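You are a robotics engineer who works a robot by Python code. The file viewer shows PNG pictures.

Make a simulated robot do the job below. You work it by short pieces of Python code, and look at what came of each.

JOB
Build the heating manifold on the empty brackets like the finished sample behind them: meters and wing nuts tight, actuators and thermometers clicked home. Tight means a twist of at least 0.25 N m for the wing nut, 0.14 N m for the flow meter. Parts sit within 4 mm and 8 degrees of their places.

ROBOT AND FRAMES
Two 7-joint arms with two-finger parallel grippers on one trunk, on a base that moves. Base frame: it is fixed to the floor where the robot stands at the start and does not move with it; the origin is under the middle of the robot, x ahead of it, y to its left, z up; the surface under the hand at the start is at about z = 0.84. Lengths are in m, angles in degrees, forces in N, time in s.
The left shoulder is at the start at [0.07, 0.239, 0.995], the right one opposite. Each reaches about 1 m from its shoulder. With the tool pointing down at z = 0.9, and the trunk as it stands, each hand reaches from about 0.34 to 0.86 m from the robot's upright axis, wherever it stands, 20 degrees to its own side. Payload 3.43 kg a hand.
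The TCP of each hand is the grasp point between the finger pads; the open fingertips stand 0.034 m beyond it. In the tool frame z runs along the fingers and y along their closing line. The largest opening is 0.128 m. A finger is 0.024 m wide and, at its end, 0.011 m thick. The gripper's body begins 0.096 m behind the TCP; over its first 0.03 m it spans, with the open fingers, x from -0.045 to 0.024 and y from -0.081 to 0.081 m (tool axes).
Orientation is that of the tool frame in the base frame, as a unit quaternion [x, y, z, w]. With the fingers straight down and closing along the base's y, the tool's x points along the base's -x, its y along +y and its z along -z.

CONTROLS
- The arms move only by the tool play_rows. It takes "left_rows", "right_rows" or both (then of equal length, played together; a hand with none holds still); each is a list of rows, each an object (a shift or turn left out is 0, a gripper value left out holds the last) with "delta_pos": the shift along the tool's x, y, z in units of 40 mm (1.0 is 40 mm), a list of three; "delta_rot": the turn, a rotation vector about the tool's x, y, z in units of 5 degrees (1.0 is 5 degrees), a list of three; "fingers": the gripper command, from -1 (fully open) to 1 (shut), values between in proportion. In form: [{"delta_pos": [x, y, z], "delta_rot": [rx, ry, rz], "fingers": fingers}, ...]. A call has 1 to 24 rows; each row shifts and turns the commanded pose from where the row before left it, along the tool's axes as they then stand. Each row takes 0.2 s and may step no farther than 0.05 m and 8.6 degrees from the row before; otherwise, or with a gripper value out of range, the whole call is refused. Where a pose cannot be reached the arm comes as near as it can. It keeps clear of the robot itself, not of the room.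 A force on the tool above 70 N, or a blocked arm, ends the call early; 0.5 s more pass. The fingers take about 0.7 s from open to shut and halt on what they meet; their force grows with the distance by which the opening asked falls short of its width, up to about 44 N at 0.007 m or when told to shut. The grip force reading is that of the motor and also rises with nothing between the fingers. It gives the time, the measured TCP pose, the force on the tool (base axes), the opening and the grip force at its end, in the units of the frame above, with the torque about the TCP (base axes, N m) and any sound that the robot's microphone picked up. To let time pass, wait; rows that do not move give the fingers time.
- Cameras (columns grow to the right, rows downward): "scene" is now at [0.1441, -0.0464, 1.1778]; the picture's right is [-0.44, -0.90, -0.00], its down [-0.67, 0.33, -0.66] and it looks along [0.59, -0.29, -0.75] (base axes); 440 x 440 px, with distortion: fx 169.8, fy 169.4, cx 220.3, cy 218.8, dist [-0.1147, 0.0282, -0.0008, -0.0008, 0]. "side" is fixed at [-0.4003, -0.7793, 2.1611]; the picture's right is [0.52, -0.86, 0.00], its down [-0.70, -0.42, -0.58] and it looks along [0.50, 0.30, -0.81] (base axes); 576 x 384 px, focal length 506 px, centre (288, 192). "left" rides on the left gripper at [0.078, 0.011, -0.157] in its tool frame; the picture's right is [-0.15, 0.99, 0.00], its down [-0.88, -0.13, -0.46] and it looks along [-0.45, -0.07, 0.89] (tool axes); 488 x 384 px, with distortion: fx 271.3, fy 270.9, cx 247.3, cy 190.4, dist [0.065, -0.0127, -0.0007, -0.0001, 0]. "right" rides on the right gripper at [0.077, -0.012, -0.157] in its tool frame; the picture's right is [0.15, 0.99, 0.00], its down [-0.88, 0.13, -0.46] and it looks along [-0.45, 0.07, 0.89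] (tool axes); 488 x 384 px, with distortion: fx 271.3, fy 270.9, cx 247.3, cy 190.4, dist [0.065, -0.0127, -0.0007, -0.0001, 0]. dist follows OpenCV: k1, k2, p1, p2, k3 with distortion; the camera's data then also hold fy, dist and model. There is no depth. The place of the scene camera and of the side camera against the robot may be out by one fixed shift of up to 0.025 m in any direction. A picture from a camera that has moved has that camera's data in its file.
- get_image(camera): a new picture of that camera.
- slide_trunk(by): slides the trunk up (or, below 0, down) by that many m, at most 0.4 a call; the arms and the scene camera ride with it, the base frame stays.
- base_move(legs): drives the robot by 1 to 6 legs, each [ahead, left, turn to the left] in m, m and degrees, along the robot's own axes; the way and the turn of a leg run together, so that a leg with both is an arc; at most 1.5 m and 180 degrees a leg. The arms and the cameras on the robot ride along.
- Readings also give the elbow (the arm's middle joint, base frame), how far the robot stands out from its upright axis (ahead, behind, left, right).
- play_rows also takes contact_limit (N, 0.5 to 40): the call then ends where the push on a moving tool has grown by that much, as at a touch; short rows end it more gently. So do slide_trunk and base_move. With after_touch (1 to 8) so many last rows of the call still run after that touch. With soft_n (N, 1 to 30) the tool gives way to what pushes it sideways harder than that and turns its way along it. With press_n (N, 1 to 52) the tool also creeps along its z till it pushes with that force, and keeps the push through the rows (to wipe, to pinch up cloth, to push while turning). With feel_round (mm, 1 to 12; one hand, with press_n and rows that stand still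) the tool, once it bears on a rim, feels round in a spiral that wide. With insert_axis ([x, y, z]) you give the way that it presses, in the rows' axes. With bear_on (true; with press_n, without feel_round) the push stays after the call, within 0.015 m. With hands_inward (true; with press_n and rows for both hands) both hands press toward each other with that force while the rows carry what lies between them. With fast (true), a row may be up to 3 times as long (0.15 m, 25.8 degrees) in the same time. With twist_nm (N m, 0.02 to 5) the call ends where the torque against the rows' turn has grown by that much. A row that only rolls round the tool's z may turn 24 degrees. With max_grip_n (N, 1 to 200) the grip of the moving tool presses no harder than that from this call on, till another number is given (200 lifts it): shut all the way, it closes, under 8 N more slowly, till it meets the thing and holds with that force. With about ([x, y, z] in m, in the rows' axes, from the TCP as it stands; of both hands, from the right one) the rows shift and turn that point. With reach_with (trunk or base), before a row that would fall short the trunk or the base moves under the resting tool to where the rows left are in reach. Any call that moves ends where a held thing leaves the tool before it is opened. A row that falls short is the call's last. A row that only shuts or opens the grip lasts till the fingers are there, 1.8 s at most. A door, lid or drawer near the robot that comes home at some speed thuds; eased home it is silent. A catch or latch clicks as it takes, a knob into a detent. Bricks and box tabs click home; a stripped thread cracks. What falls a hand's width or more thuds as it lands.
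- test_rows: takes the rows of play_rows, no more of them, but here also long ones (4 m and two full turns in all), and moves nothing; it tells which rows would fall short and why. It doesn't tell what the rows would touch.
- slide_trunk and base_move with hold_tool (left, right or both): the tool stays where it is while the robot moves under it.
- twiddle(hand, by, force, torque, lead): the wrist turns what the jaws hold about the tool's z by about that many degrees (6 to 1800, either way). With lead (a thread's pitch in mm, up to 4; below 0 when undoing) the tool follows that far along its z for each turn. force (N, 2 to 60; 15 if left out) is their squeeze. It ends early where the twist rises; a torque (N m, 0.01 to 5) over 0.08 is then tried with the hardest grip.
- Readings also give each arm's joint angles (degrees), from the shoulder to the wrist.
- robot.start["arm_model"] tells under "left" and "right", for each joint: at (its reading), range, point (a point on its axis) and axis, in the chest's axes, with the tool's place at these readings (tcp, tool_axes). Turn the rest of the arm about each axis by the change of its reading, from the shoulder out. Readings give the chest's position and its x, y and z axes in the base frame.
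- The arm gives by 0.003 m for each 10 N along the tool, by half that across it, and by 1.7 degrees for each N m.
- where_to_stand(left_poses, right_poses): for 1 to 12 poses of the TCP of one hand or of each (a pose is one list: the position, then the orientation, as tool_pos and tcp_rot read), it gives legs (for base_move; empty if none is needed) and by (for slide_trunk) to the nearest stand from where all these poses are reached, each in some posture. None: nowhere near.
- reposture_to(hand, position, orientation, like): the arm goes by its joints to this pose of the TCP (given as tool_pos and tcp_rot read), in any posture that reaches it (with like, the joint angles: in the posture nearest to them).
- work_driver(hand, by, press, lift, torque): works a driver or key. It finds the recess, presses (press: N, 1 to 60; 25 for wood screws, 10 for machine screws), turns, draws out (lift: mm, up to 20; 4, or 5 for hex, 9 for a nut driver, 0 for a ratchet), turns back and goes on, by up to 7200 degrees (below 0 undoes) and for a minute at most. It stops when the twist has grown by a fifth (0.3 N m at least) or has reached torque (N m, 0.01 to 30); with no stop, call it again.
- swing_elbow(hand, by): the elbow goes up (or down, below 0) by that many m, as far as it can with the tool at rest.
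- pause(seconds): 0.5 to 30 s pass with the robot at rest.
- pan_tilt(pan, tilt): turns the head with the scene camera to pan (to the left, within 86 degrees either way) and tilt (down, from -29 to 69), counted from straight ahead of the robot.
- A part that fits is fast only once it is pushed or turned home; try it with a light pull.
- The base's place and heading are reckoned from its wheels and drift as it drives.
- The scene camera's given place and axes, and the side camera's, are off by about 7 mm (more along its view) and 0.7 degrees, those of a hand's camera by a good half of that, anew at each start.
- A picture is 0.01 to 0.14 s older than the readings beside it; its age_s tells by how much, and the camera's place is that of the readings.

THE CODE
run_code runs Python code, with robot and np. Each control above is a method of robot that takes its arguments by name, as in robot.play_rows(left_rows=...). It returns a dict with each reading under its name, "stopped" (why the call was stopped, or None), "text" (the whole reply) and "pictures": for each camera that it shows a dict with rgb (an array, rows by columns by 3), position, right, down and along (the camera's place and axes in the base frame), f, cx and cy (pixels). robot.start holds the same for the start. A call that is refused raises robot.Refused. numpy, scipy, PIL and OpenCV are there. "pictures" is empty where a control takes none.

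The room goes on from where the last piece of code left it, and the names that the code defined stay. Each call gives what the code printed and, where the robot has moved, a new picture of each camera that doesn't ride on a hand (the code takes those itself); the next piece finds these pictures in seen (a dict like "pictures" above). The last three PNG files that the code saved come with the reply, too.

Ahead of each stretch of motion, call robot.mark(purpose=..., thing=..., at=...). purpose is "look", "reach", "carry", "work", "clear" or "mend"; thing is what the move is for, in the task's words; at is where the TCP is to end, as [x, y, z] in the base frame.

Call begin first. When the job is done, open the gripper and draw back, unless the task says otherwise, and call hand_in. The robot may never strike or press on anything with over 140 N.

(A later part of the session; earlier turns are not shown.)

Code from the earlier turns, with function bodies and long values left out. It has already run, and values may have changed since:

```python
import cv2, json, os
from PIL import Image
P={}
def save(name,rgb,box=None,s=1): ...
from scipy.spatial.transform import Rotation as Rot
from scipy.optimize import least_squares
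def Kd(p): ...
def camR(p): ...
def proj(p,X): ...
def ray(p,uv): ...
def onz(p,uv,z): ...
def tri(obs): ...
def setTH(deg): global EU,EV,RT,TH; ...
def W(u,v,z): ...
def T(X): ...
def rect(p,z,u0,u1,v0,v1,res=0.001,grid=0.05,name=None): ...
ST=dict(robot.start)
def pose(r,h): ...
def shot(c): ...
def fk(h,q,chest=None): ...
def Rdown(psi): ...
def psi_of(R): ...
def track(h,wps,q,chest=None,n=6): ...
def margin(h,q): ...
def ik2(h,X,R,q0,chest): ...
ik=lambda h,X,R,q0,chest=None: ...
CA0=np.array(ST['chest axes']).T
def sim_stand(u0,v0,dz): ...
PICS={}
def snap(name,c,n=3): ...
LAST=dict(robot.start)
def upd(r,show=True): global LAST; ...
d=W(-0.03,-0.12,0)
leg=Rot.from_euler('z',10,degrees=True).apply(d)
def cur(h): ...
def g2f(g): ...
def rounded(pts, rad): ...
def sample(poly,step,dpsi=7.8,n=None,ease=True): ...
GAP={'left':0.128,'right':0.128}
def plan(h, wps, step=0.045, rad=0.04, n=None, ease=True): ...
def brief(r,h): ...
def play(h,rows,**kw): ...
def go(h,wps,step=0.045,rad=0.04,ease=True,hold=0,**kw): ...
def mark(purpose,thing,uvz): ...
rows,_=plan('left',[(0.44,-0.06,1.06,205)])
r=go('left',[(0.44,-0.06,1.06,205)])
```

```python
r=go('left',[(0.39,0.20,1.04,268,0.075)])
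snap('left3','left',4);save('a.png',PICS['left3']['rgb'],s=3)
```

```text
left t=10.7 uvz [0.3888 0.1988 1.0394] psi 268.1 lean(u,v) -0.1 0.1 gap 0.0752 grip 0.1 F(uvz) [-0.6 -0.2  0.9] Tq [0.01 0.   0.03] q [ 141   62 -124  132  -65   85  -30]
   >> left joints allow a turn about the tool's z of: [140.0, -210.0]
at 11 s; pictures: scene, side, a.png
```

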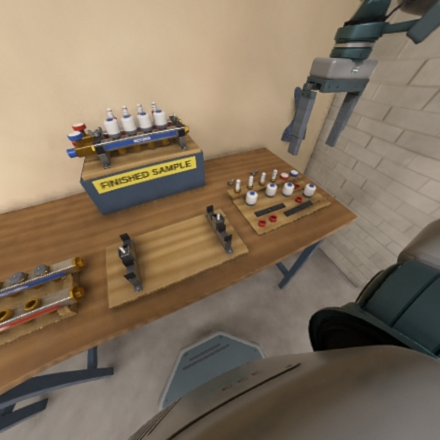

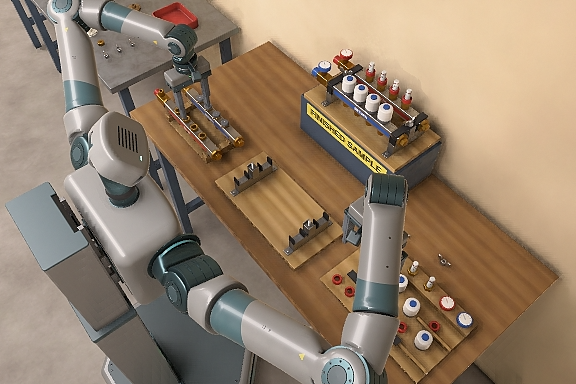

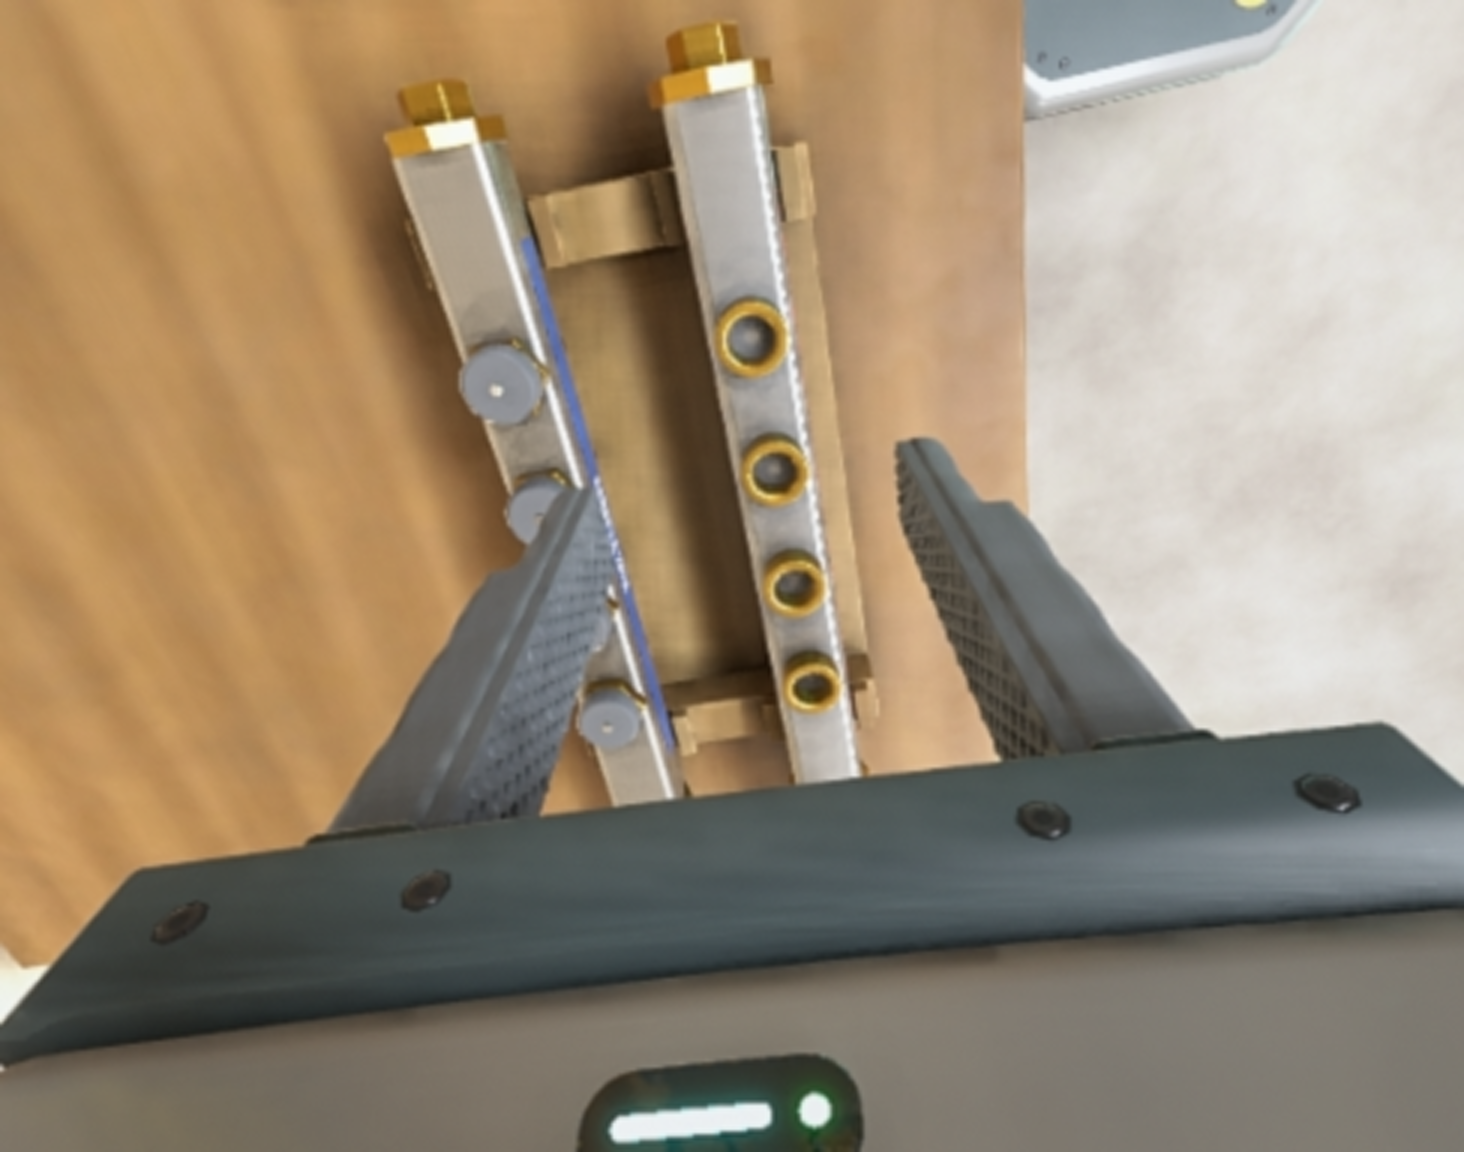

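```python
OBS={}
def add(pic,s,**pts):
    for k,(x,y) in pts.items(): OBS[(pic,k)]=np.array([(x+.5)/s-.5,(y+.5)/s-.5])
add('left0',2,boardFL=(367,119),LBfar=(268,66),b4=(543,82),b3=(606,97),b2=(670,111),b1=(733,124),bpock=(869,152),rpock=(941,9),sLs=(191,381))
add('right0',2,boardFL=(793,355),boardFR=(384,124),LBfar=(741,300),LBnear=(889,115),RBfar=(460,133),studL=(882,241),m1=(184,116),m2=(79,58),wing1=(185,205),sRs=(295,468))
add('left1',3,boardFL=(1075,178),boardFR=(408,291),LBfar=(937,161),RBfar=(479,242),studR=(368,73),ring1=(133,71),ring2=(45,89),hole1=(61,183),act1=(151,305),m1=(229,424),m2=(126,437),m3=(25,451),wing1=(318,511),wing2=(142,567),sLs=(1020,624),sRs=(514,693))
add('right1',3,RBnear=(1209,302),boardNR=(1114,243),studR=(1231,506),ring1=(889,361),ring2=(799,352),ring3=(497,375),hole1=(750,419),hole2=(574,311),act1=(815,566),act2=(636,556),act3=(513,496),act4=(349,395),m1=(835,686),m2=(733,673),m3=(630,659),m4=(523,646),wing1=(784,722),wing2=(583,727),thR=(429,600))
add('left2',3,LBnear=(853,140),RBfar=(123,329),boardNL=(1058,147),boardFL=(877,571),studL=(800,391),r4=(1386,411))
add('left3',3,r4=(751,339),r3=(775,470),r2=(795,585),r1=(812,684),b4=(496,391),b3=(540,517),b1=(607,728))
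def tile(p,uv,half=10,s=9,label='',marks=()):
    n=2*half*s
    g=(np.arange(n)-n/2+0.5)/s
    X,Y=np.meshgrid(g+uv[0],g+uv[1])
    im=cv2.remap(p['rgb'],X.astype(np.float32),Y.astype(np.float32),cv2.INTER_CUBIC).copy()
    c=n//2
    for a,b in (((c-6,c),(c+6,c)),((c,c-6),(c,c+6))): cv2.line(im,a,b,(0,255,0),1)
    for m in marks:
        q=((np.array(m)-uv)*s+n/2).round().astype(int);cv2.circle(im,tuple(int(x) for x in q),2,(255,0,255),-1)
    cv2.putText(im,label,(2,12),0,0.42,(0,0,0),3);cv2.putText(im,label,(2,12),0,0.42,(255,255,255),1)
    return im
def sheet(tiles,name,cols=8):
    while len(tiles)%cols: tiles.append(np.zeros_like(tiles[0]))
    Image.fromarray(np.vstack([np.hstack(tiles[i:i+cols]) for i in range(0,len(tiles),cols)])).save(name)
ks=list(OBS)
sheet([tile(PICS[a],OBS[(a,b)],label=a+' '+b) for a,b in ks[:35]],'a.png')
sheet([tile(PICS[a],OBS[(a,b)],label=a+' '+b) for a,b in ks[35:]],'b.png')
```

```text
at 11 s; pictures: a.png, b.png
```

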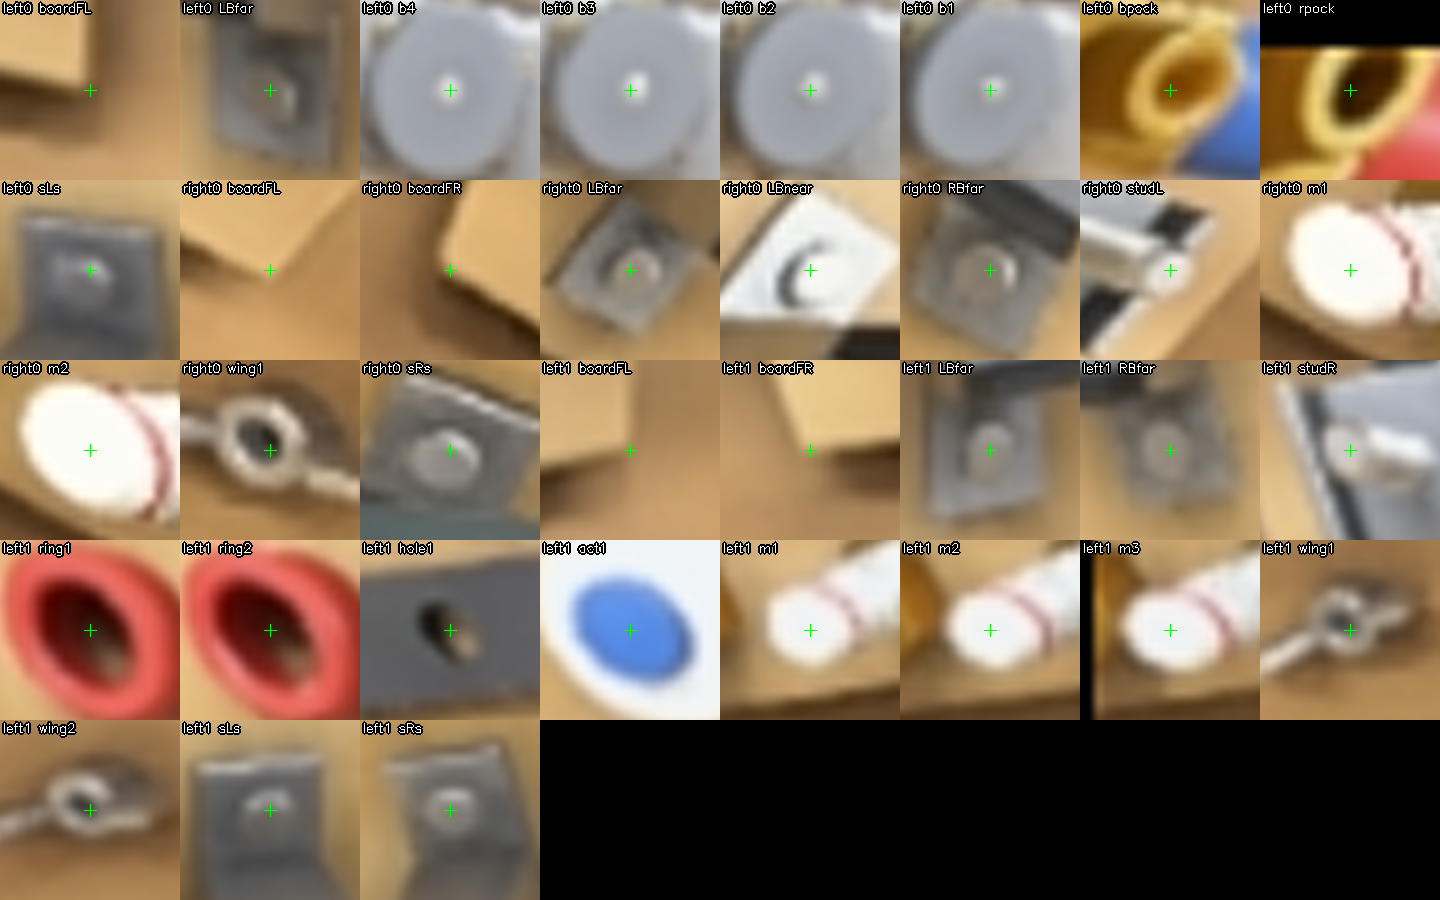

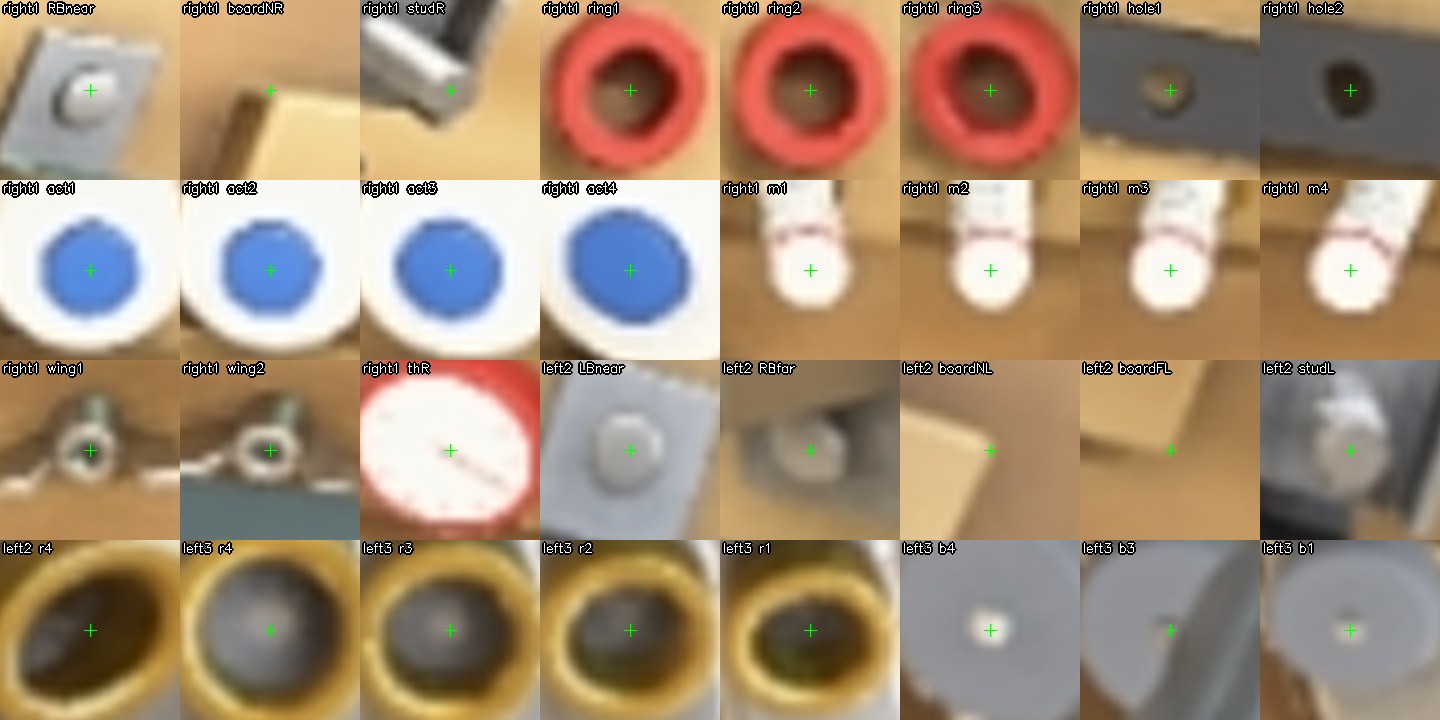

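```python
def corr(pic,s=9,**d):
    for k,v in d.items(): OBS[(pic,k)]=OBS[(pic,k)]+np.array(v)/s
corr('left0',boardFL=(-2,-2),LBfar=(0,3),b4=(0,-2),b3=(7,-5),b2=(4,-4),b1=(4,-3),bpock=(15,-5),rpock=(18,-8),sLs=(-7,5))
corr('right0',boardFL=(-2,8),boardFR=(-8,0),LBfar=(5,2),LBnear=(8,4),RBfar=(2,2),studL=(-2,2),m1=(-8,-8),m2=(-8,-8),wing1=(-10,-8),sRs=(-6,8))
corr('left1',boardFL=(1,3),boardFR=(-2,4),LBfar=(0,1),studR=(-5,0),ring1=(-5,0),ring2=(-6,2),hole1=(-3,1),act1=(1,2),m1=(-2,-2),wing1=(-8,-8),wing2=(-12,-6),sLs=(-1,3),sRs=(0,3))
corr('right1',RBnear=(-2,5),boardNR=(0,-1),studR=(-4,2),ring1=(3,1),ring2=(2,1),ring3=(0,-1),hole1=(-2,-1),act2=(0,-2),act3=(-1,0),act4=(-2,-3),m1=(0,-1),m2=(1,-1),m4=(0,1),wing1=(-3,0),wing2=(-3,1),thR=(-3,-2))
corr('left2',LBnear=(-2,1),RBfar=(-3,-2),boardNL=(5,-8),boardFL=(1,3),studL=(0,4),r4=(-2,0))
corr('left3',r4=(0,-1),r3=(0,4),r2=(-2,6),r1=(0,8))
# nominal mounts
MOUNT={}
for h in ('left','right'):
    t,R=pose(robot.start,h);MOUNT[h]=(R.T@(P[h]['position']-t),camR(P[h])@R)   # pos in tool, rows = cam axes in tool
t,R=pose(LAST,'left');p=PICS['left3'];print(R.T@(p['position']-t),camR(p)@R)
TOBS={}
def tadd(h,**pts):
    for k,(x,y) in pts.items(): TOBS[(h,k)]=np.array([(x+.5)/4-.5,(y+400+.5)/4-.5])
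tadd('left',s1=(240,829),s2=(568,787),s3=(1391,692),s4=(1770,657),fa=(657,267),fb=(691,377),fc=(1341,168),fd=(1341,278))
tadd('right',s1=(112,601),s2=(528,641),s3=(1413,743),s4=(1762,789),fa=(615,140),fb=(617,262),fc=(1314,245),fd=(1280,352))
sheet([tile(PICS[h+'1'],TOBS[(h,k)],half=14,s=6,label=h+' '+k) for h,k in TOBS]+[tile(PICS[h+'0'],TOBS[(h,k)],half=14,s=6,label=h+' '+k) for h,k in TOBS],'a.png')
```

```text
[ 0.0785  0.0107 -0.1569] [[-0.147   0.9891  0.0007]
 [-0.8795 -0.1304 -0.4577]
 [-0.4527 -0.0679  0.8891]]
at 11 s; pictures: a.png
```

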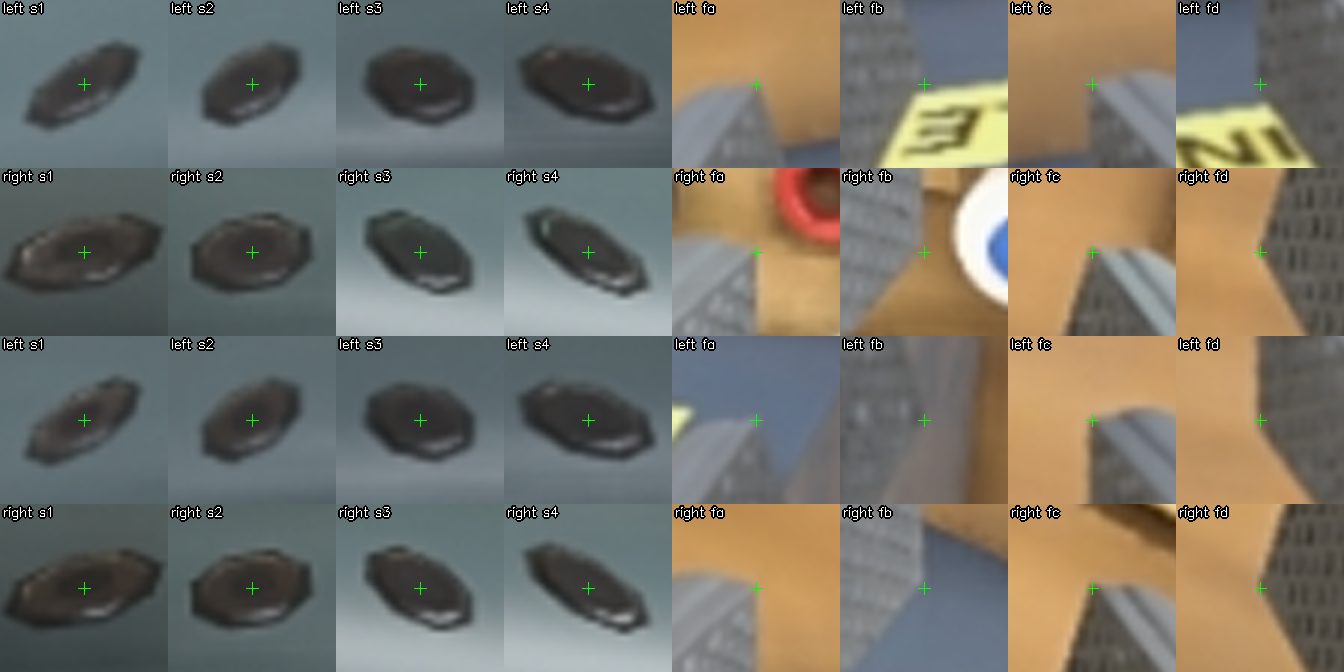

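```python
def nomR(sg):
    a=np.radians(8.4)*sg;b=np.radians(27.05)
    right=np.array([-np.sin(a),np.cos(a),0]);rad=np.array([np.cos(a),np.sin(a),0])
    along=-rad*np.sin(b)+np.array([0,0,1])*np.cos(b);return np.array([right,np.cross(along,right),along])
MOUNT={'left':(np.array([0.0775,0.0115,-0.1566]),nomR(1)),'right':(np.array([0.0775,-0.0115,-0.1566]),nomR(-1))}
print(MOUNT)
def toolpose(p):
    m,Rm=MOUNT[p['cam']];R=camR(p).T@Rm;return p['position']-R@m,R
HE={'left':np.zeros(6),'right':np.zeros(6)};DR=np.zeros(3);VP={}
def mk(p,pos,Rc):
    q={k:p[k] for k in p if k in('rgb','f','fy','cx','cy','dist','cam','name')};q['position']=pos;q['right'],q['down'],q['along']=Rc;return q
def toolcam(h,he=None):
    he=HE[h] if he is None else he;m,Rm=MOUNT[h]
    return m+he[:3]/1000,Rm@Rot.from_rotvec(np.radians(he[3:])).as_matrix().T
def cal(name,he=None,dr=None,vp=None):
    p=PICS[name] if isinstance(name,str) else name;h=p['cam']
    if h not in MOUNT: return p
    if '_tp' not in p: p['_tp']=toolpose(p)
    t,R=p['_tp'];m,Rm=toolcam(h,he)
    if vp is not None:
        t=t+vp[:3]/1000;R=Rot.from_rotvec(np.radians(vp[3:])).as_matrix()@R
    if p['name'] in('left0','right0'):
        dr=DR if dr is None else dr;Rz=Rot.from_euler('z',dr[2],degrees=True).as_matrix();t=Rz@t+np.r_[dr[:2]/1000,0];R=Rz@R
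    return mk(p,t+R@m,Rm@R.T)
def calT(h,he=None):
    m,Rm=toolcam(h,he);return mk(PICS[h+'1'],m,Rm)
PT={};SIG={}
def BA(verbose=True,extra=None,svp=(0.3,0.04)):
    global DR
    names=sorted({k for _,k in OBS if sum(1 for _,j in OBS if j==k)>=2})
    views=sorted({v for v,k in OBS if k in names})
    X0=np.array([tri([(cal(v),OBS[(v,k)]) for v,j in OBS if j==k])[0] for k in names])
    byv={v:[k for w,k in OBS if w==v and k in names] for v in views};ix={k:i for i,k in enumerate(names)}
    g0=np.array([25,-100,60,25, 0,0.,0])  # screws x,z,y1,y2 ; finger dx,dz,dgap
    g0[:4]=[24,-105,55,29]
    x0=np.r_[HE['left'],HE['right'],DR,g0,np.zeros(6*len(views)),X0.ravel()*1000]
    def f(x,det=False):
        he={'left':x[:6],'right':x[6:12]};dr=x[12:15];g=x[15:22];vp=x[22:22+6*len(views)].reshape(-1,6);X=x[22+6*len(views):].reshape(-1,3)/1000
        res=[];D={}
        for i,v in enumerate(views):
            c=cal(v,he[PICS[v]['cam']],dr,vp[i]);e=proj(c,X[[ix[k] for k in byv[v]]])-np.array([OBS[(v,k)] for k in byv[v]])
            res.append((e/np.array([SIG.get((v,k),0.35) for k in byv[v]])[:,None]).ravel())
            if det: D.update({(v,k):e[j] for j,k in enumerate(byv[v])})
        hg=64+g[6];fx=12+g[4];fz=34+g[5]
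        G={'s1':(g[0],-g[2],g[1]),'s2':(g[0],-g[3],g[1]),'s3':(g[0],g[3],g[1]),'s4':(g[0],g[2],g[1]),'fa':(fx,-hg,fz),'fb':(-fx,-hg,fz),'fc':(fx,hg,fz),'fd':(-fx,hg,fz)}
        for h in he:
            ks=[k for w,k in TOBS if w==h];e=proj(calT(h,he[h]),np.array([G[k] for k in ks])/1000)-np.array([TOBS[(h,k)] for k in ks])
            res.append((e/np.array([0.3 if k[0]=='s' else 0.6 for k in ks])[:,None]).ravel())
            if det: D.update({(h,k):e[j] for j,k in enumerate(ks)})
            res.append(he[h]/np.array([3,3,3,.5,.5,.5]))
        res+= [dr/np.array([4,4,.5]),g[4:]/np.array([1,1,.5]),(vp/np.array([svp[0]]*3+[svp[1]]*3)).ravel()]
        if extra: res.append(np.array(extra({k:X[i] for k,i in ix.items()})))
        return D if det else np.concatenate(res)
    s=least_squares(f,x0,loss='soft_l1',f_scale=2.0);x=s.x
    HE['left']=x[:6];HE['right']=x[6:12];DR=x[12:15]
    X=x[22+6*len(views):].reshape(-1,3)/1000
    for k in names: PT[k]=T(X[ix[k]])
    for i,v in enumerate(views): VP[v]=x[22+6*i:28+6*i]
    sd=np.sqrt(np.diag(np.linalg.inv(s.jac.T@s.jac)))
    D=f(x,True);print('rms',np.sqrt(np.mean([e@e for e in D.values()])/2).round(3))
    print('HE L',HE['left'].round(2),sd[:6].round(2));print('HE R',HE['right'].round(2),sd[6:12].round(2));print('drift',DR.round(2),'g',x[15:22].round(2))
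    print('big',{k:e.round(1) for k,e in D.items() if np.linalg.norm(e)>0.8})
    if verbose:
        for k in names: print(k,PT[k].round(4),sd[22+6*len(views)+3*ix[k]:][:3].round(1))
        print({v:VP[v].round(2) for v in views})
BA()
```

```text
{'left': (array([ 0.0775,  0.0115, -0.1566]), array([[-0.1461,  0.9893,  0.    ],
       [-0.8811, -0.1301, -0.4548],
       [-0.4499, -0.0664,  0.8906]])), 'right': (array([ 0.0775, -0.0115, -0.1566]), array([[ 0.1461,  0.9893,  0.    ],
       [-0.8811,  0.1301, -0.4548],
       [-0.4499,  0.0664,  0.8906]]))}
rms 0.217
HE L [ 2.5  -1.63 -1.82 -0.09 -0.22  0.3 ] [0.84 0.36 1.25 0.07 0.16 0.08]
HE R [-3.93  4.05  0.36 -0.22  0.06 -0.44] [0.81 0.29 1.25 0.07 0.16 0.07]
drift [ 1.18  0.04 -0.57] g [  23.85 -103.74   51.52   28.25   -0.51    0.16    0.  ]
big {('left', 'fd'): array([-0.1,  1.5])}
LBfar [ 0.5058 -0.0441  0.8568] [0.9 0.6 1.9]
LBnear [ 0.3494 -0.0424  0.8556] [0.6 0.7 2.3]
RBfar [ 0.5035 -0.3138  0.8602] [0.9 0.8 1.9]
act1 [ 0.5085 -0.4951  0.8908] [1.  0.8 1.9]
b1 [0.4756 0.3267 0.9147] [1.3 1.4 2.9]
b3 [0.4746 0.2261 0.9135] [1.1 0.9 2.8]
b4 [0.4743 0.1763 0.9163] [0.9 0.6 2.8]
boardFL [0.5283 0.0359 0.8491] [0.9 0.6 1.8]
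boardFR [ 0.5253 -0.3679  0.8528] [1.  1.1 3.5]
hole1 [ 0.4417 -0.5421  0.8462] [1.  0.9 2.1]
m1 [ 0.5752 -0.4723  0.9093] [1.  0.8 1.9]
m2 [ 0.5743 -0.5325  0.9095] [1.  0.9 1.9]
m3 [ 0.5738 -0.5928  0.9089] [1.1 1.1 2. ]
r4 [0.3841 0.1764 0.91  ] [0.6 0.7 2. ]
ring1 [ 0.3974 -0.4708  0.8528] [0.9 0.7 2. ]
ring2 [ 0.3993 -0.5207  0.8531] [1.  0.8 2. ]
sLs [ 0.7191 -0.0459  1.018 ] [1.3 0.7 2. ]
sRs [ 0.7175 -0.3168  1.0189] [1.4 1.1 2.2]
studL [ 0.4281 -0.044   0.9452] [0.6 0.6 1.7]
studR [ 0.4257 -0.316   0.9417] [0.8 0.5 1.6]
wing1 [ 0.656  -0.4863  0.842 ] [1.4 1.1 2.3]
wing2 [ 0.6781 -0.6252  0.8434] [1.5 1.6 2.5]
{'left0': array([-0.01,  0.12,  0.01,  0.01,  0.  , -0.  ]), 'left1': array([ 0.01,  0.13, -0.12,  0.02, -0.  ,  0.01]), 'left2': array([ 0.06, -0.18, -0.05, -0.01,  0.  , -0.02]), 'left3': array([-0.12,  0.01, -0.01,  0.  ,  0.01, -0.  ]), 'right0': array([ 0.02, -0.12,  0.15, -0.01, -0.01, -0.01]), 'right1': array([ 0.04,  0.03,  0.03,  0.  , -0.01,  0.  ])}
at 11 s; pictures: none, as the robot has not moved
```

```python
def extra(X):
    r=[]
    for grp in (('LBfar','LBnear','RBfar','RBnear'),('boardFL','boardFR','boardNL','boardNR'),('studL','studR'),('b1','b2','b3','b4'),('m1','m2','m3','m4'),('ring1','ring2','ring3'),('sLs','sRs'),('wing1','wing2'),('r1','r2','r3','r4')):
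        g=[k for k in grp if k in X]
        r+=[(X[k][2]-X[g[0]][2])/0.0002 for k in g[1:]]
    return r
setTH(-20.5)
BA(extra=extra)
def C(n): return cal(n,vp=VP.get(n))
for v,k,z in [('right1','RBnear',PT['LBfar'][2])]+[('left3',k,PT['r4'][2]) for k in ('r1','r2','r3')]+[('left0','b2',PT['b1'][2]),('left0','bpock',0.925),('left0','rpock',0.925)]: print(k,T(onz(C(v),OBS[(v,k)],z)))
a=rect(C('left3'),0.897,0.34,0.52,0.07,0.42,res=0.00025,grid=0.02,name='a.png')
a=rect(C('left0'),0.897,0.34,0.52,0.07,0.52,res=0.0003,grid=0.02,name='b.png')
a=np.hstack([rect(C(v),z,0.33,0.53,-0.08,0.0,res=0.00025,grid=0.02) for v,z in(('left2',0.885),('left2',0.915),('right0',0.885),('right0',0.915))]);Image.fromarray(a).save('c.png')
```

```text
rms 0.252
HE L [ 2.78 -1.57 -1.96 -0.1  -0.26  0.3 ] [0.76 0.32 1.23 0.06 0.14 0.07]
HE R [-3.69  3.91  0.25 -0.27  0.   -0.45] [0.74 0.27 1.24 0.07 0.15 0.07]
drift [ 0.88 -0.69 -0.54] g [  23.67 -103.51   51.91   28.46   -0.48    0.18    0.07]
big {('left', 'fd'): array([-0.2,  1.6])}
LBfar [ 0.5062 -0.0399  0.8573] [0.8 0.6 1.7]
LBnear [ 0.3499 -0.0398  0.8572] [0.6 0.6 1.7]
RBfar [ 0.5067 -0.3104  0.8574] [0.8 0.7 1.7]
act1 [ 0.5128 -0.4903  0.8917] [0.9 0.8 1.8]
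b1 [0.4725 0.3303 0.9154] [1.3 1.3 2.5]
b3 [0.4722 0.2295 0.9154] [1.  0.8 2.5]
b4 [0.4728 0.1804 0.9154] [0.9 0.6 2.5]
boardFL [0.5278 0.0404 0.8497] [0.9 0.6 1.7]
boardFR [ 0.529  -0.3642  0.8497] [0.9 0.7 1.8]
hole1 [ 0.4466 -0.5378  0.8471] [0.9 0.8 2. ]
m1 [ 0.5793 -0.4671  0.9101] [0.9 0.7 1.7]
m2 [ 0.579  -0.5273  0.9102] [0.9 0.8 1.7]
m3 [ 0.5788 -0.5872  0.9101] [1.  1.  1.7]
r4 [0.3824 0.1795 0.9106] [0.6 0.7 2. ]
ring1 [ 0.4017 -0.467   0.8538] [0.8 0.7 1.8]
ring2 [ 0.4041 -0.5169  0.8538] [0.9 0.7 1.8]
sLs [ 0.7193 -0.0398  1.0186] [1.  0.7 1.7]
sRs [ 0.7207 -0.3109  1.0186] [1.1 0.7 1.7]
studL [ 0.4284 -0.0395  0.9434] [0.6 0.5 1.5]
studR [ 0.4286 -0.3122  0.9433] [0.7 0.5 1.5]
wing1 [ 0.6598 -0.48    0.8438] [1.2 1.  2.1]
wing2 [ 0.6837 -0.6191  0.8438] [1.3 1.4 2.1]
{'left0': array([-0.01,  0.18,  0.02,  0.02,  0.  , -0.  ]), 'left1': array([-0.04,  0.03, -0.05,  0.01,  0.  ,  0.02]), 'left2': array([ 0.04, -0.06, -0.25,  0.  , -0.  , -0.03]), 'left3': array([-0.14, -0.05, -0.02, -0.  ,  0.01, -0.01]), 'right0': array([ 0.01, -0.19,  0.15,  0.  ,  0.  , -0.01]), 'right1': array([ 0.14,  0.08,  0.13,  0.01, -0.02, -0.  ])}
RBnear [ 0.3493 -0.312   0.8573]
r1 [0.3821 0.3284 0.9106]
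r2 [0.3823 0.2788 0.9106]
r3 [0.3821 0.2287 0.9106]
b2 [0.4726 0.2799 0.9154]
bpock [0.4726 0.436  0.925 ]
rpock [0.3833 0.436  0.925 ]
at 11 s; pictures: a.png, b.png, c.png
```

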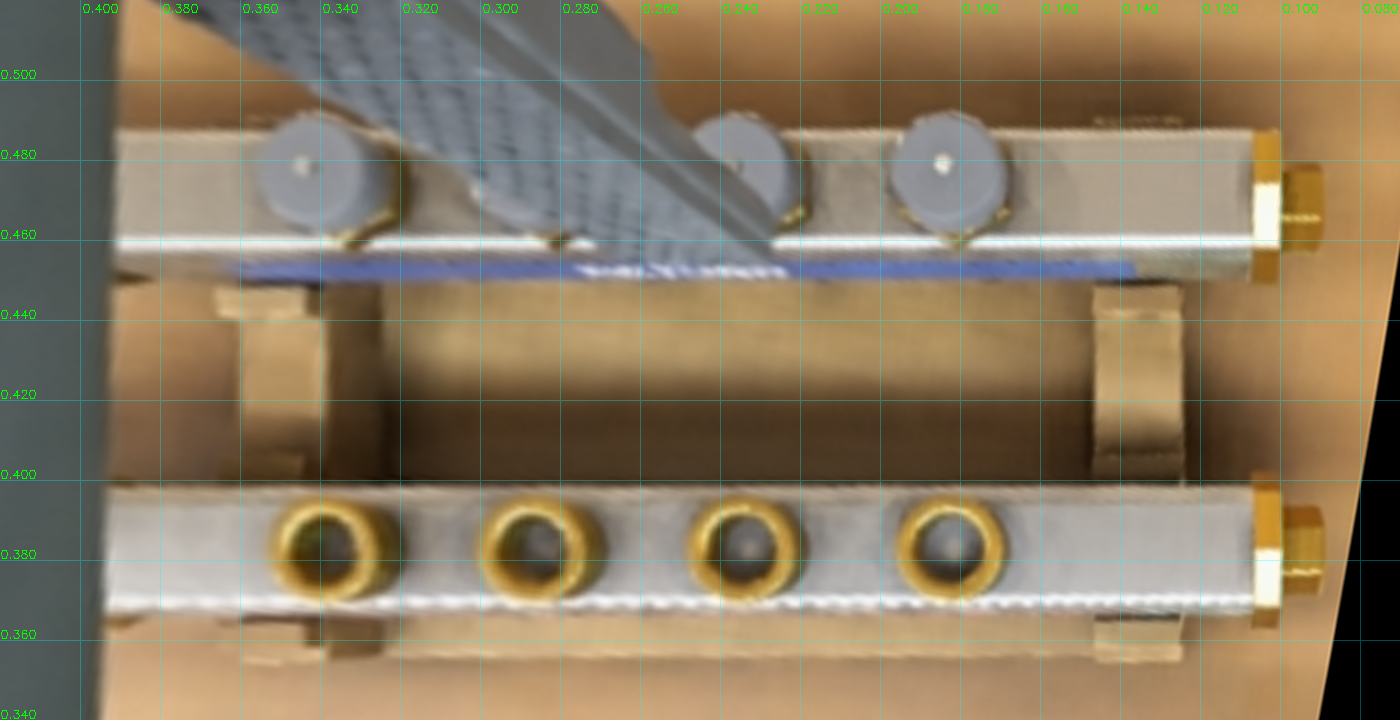

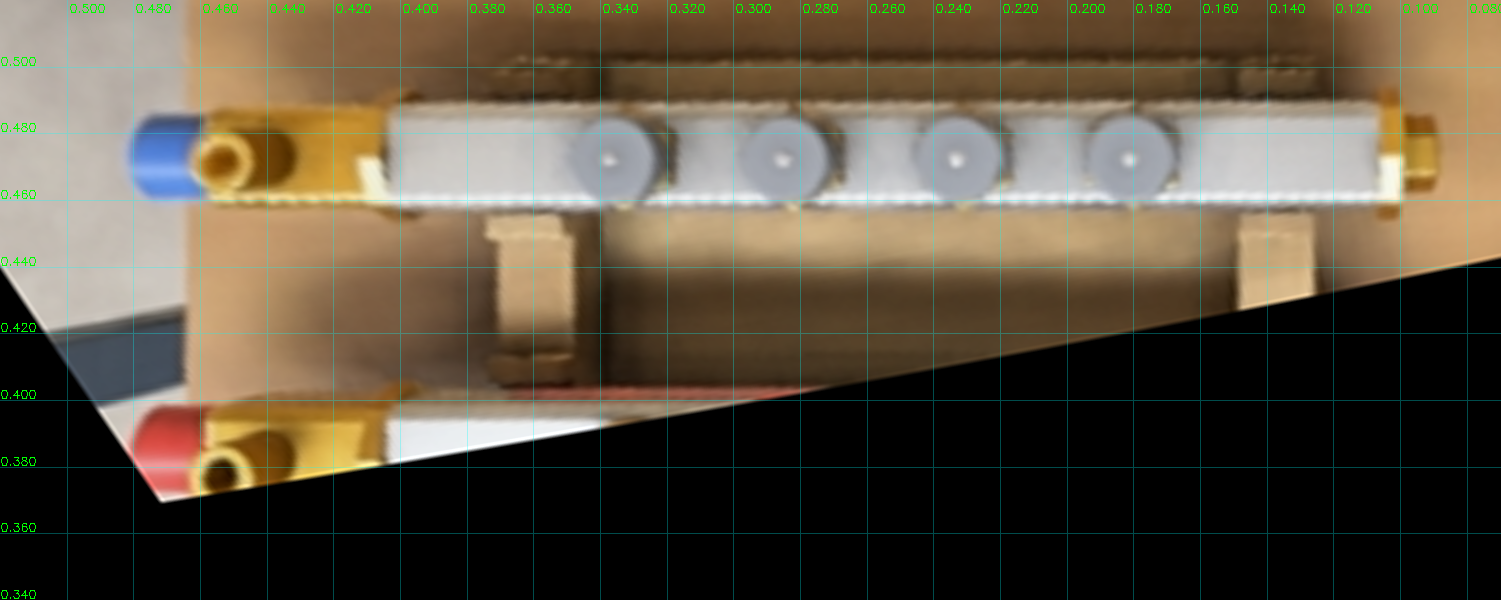

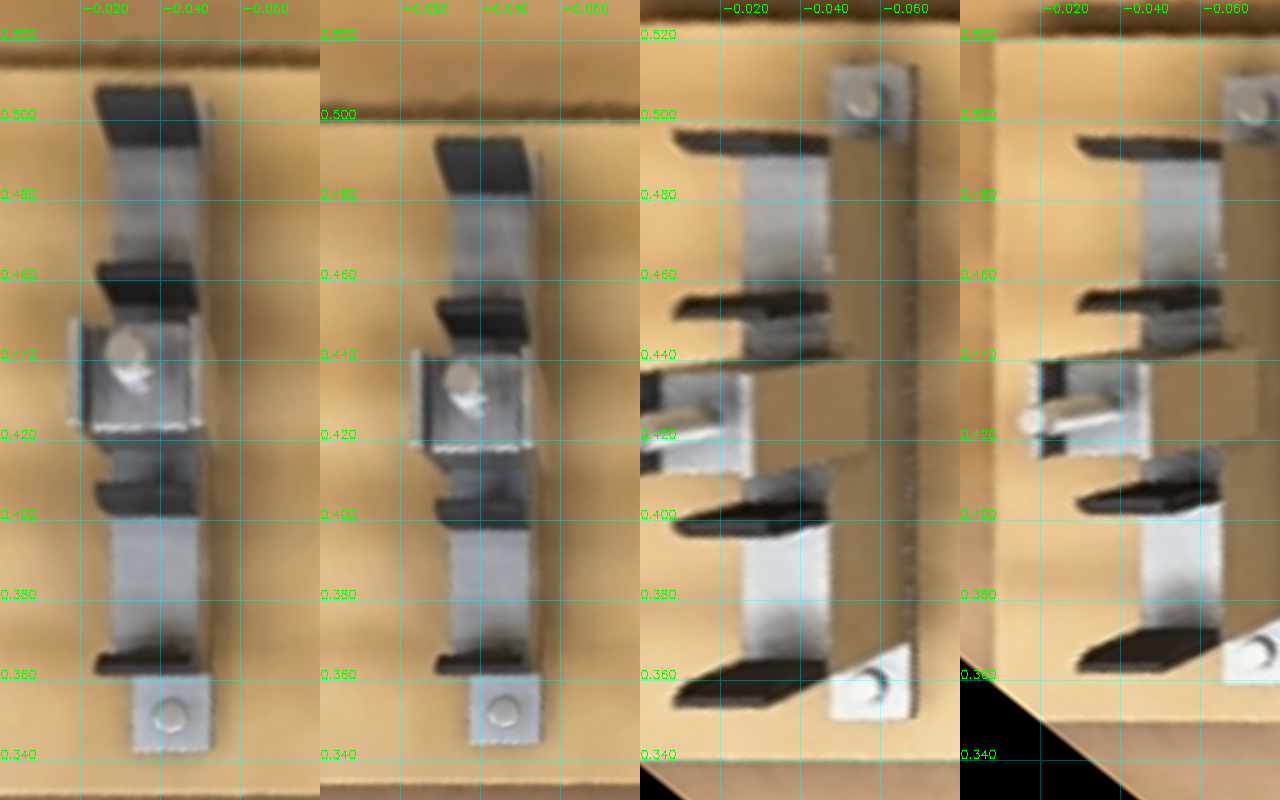

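```python
LOG=[]
def sync(h,name=None,n=1):
    p=snap(name or '_tmp'+h,h,n);t,R=toolpose(p);t0,R0=pose(LAST,h)
    LOG.append((h,R0.T@(t-t0)*1000,np.degrees(Rot.from_matrix(R0.T@R).as_rotvec())))
    print('   cam-pose',T(t).round(4),'psi %.2f'%psi_of(R),'lean',np.degrees(T(R[:,2])[:2]).round(2),' diff mm',T(t-t0).round(4)*1000)
    return p
sync('left');sync('right')
mark('reach','red flow bar',(0.3825,0.297,0.902))
r=go('left',[(0.3825,0.297,0.975,270,0.062),(0.3825,0.297,0.902,270,0.062)],rad=0.04,hold=1)
sync('left','left4',4);save('a.png',PICS['left4']['rgb'],s=3)
a=rect(C('left4'),0.899,0.34,0.52,0.18,0.40,res=0.0002,grid=0.02,name='b.png')
```

```text
cam-pose [0.388  0.2016 1.0399] psi 268.53 lean [-0.02  0.25]  diff mm [ 1.  -0.6  0.5]
   cam-pose [ 0.3877 -0.5554  1.1485] psi 179.83 lean [-0.03  0.1 ]  diff mm [-0.6 -0.3 -1.5]
left t=13.2 uvz [0.3839 0.2973 0.8996] psi 270.0 lean(u,v) 0.3 -0.0 gap 0.0618 grip 0.0 F(uvz) [0.1 0.6 0.2] Tq [ 0.04 -0.    0.03] q [ 124   79 -124  132  -87   85  -40]
   >> left joints allow a turn about the tool's z of: [130.0, -210.0]
   cam-pose [0.3856 0.2977 0.9015] psi 270.02 lean [ 0.17 -0.03]  diff mm [1.7 0.4 1.9]
at 13 s; pictures: scene, side, a.png, b.png
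```

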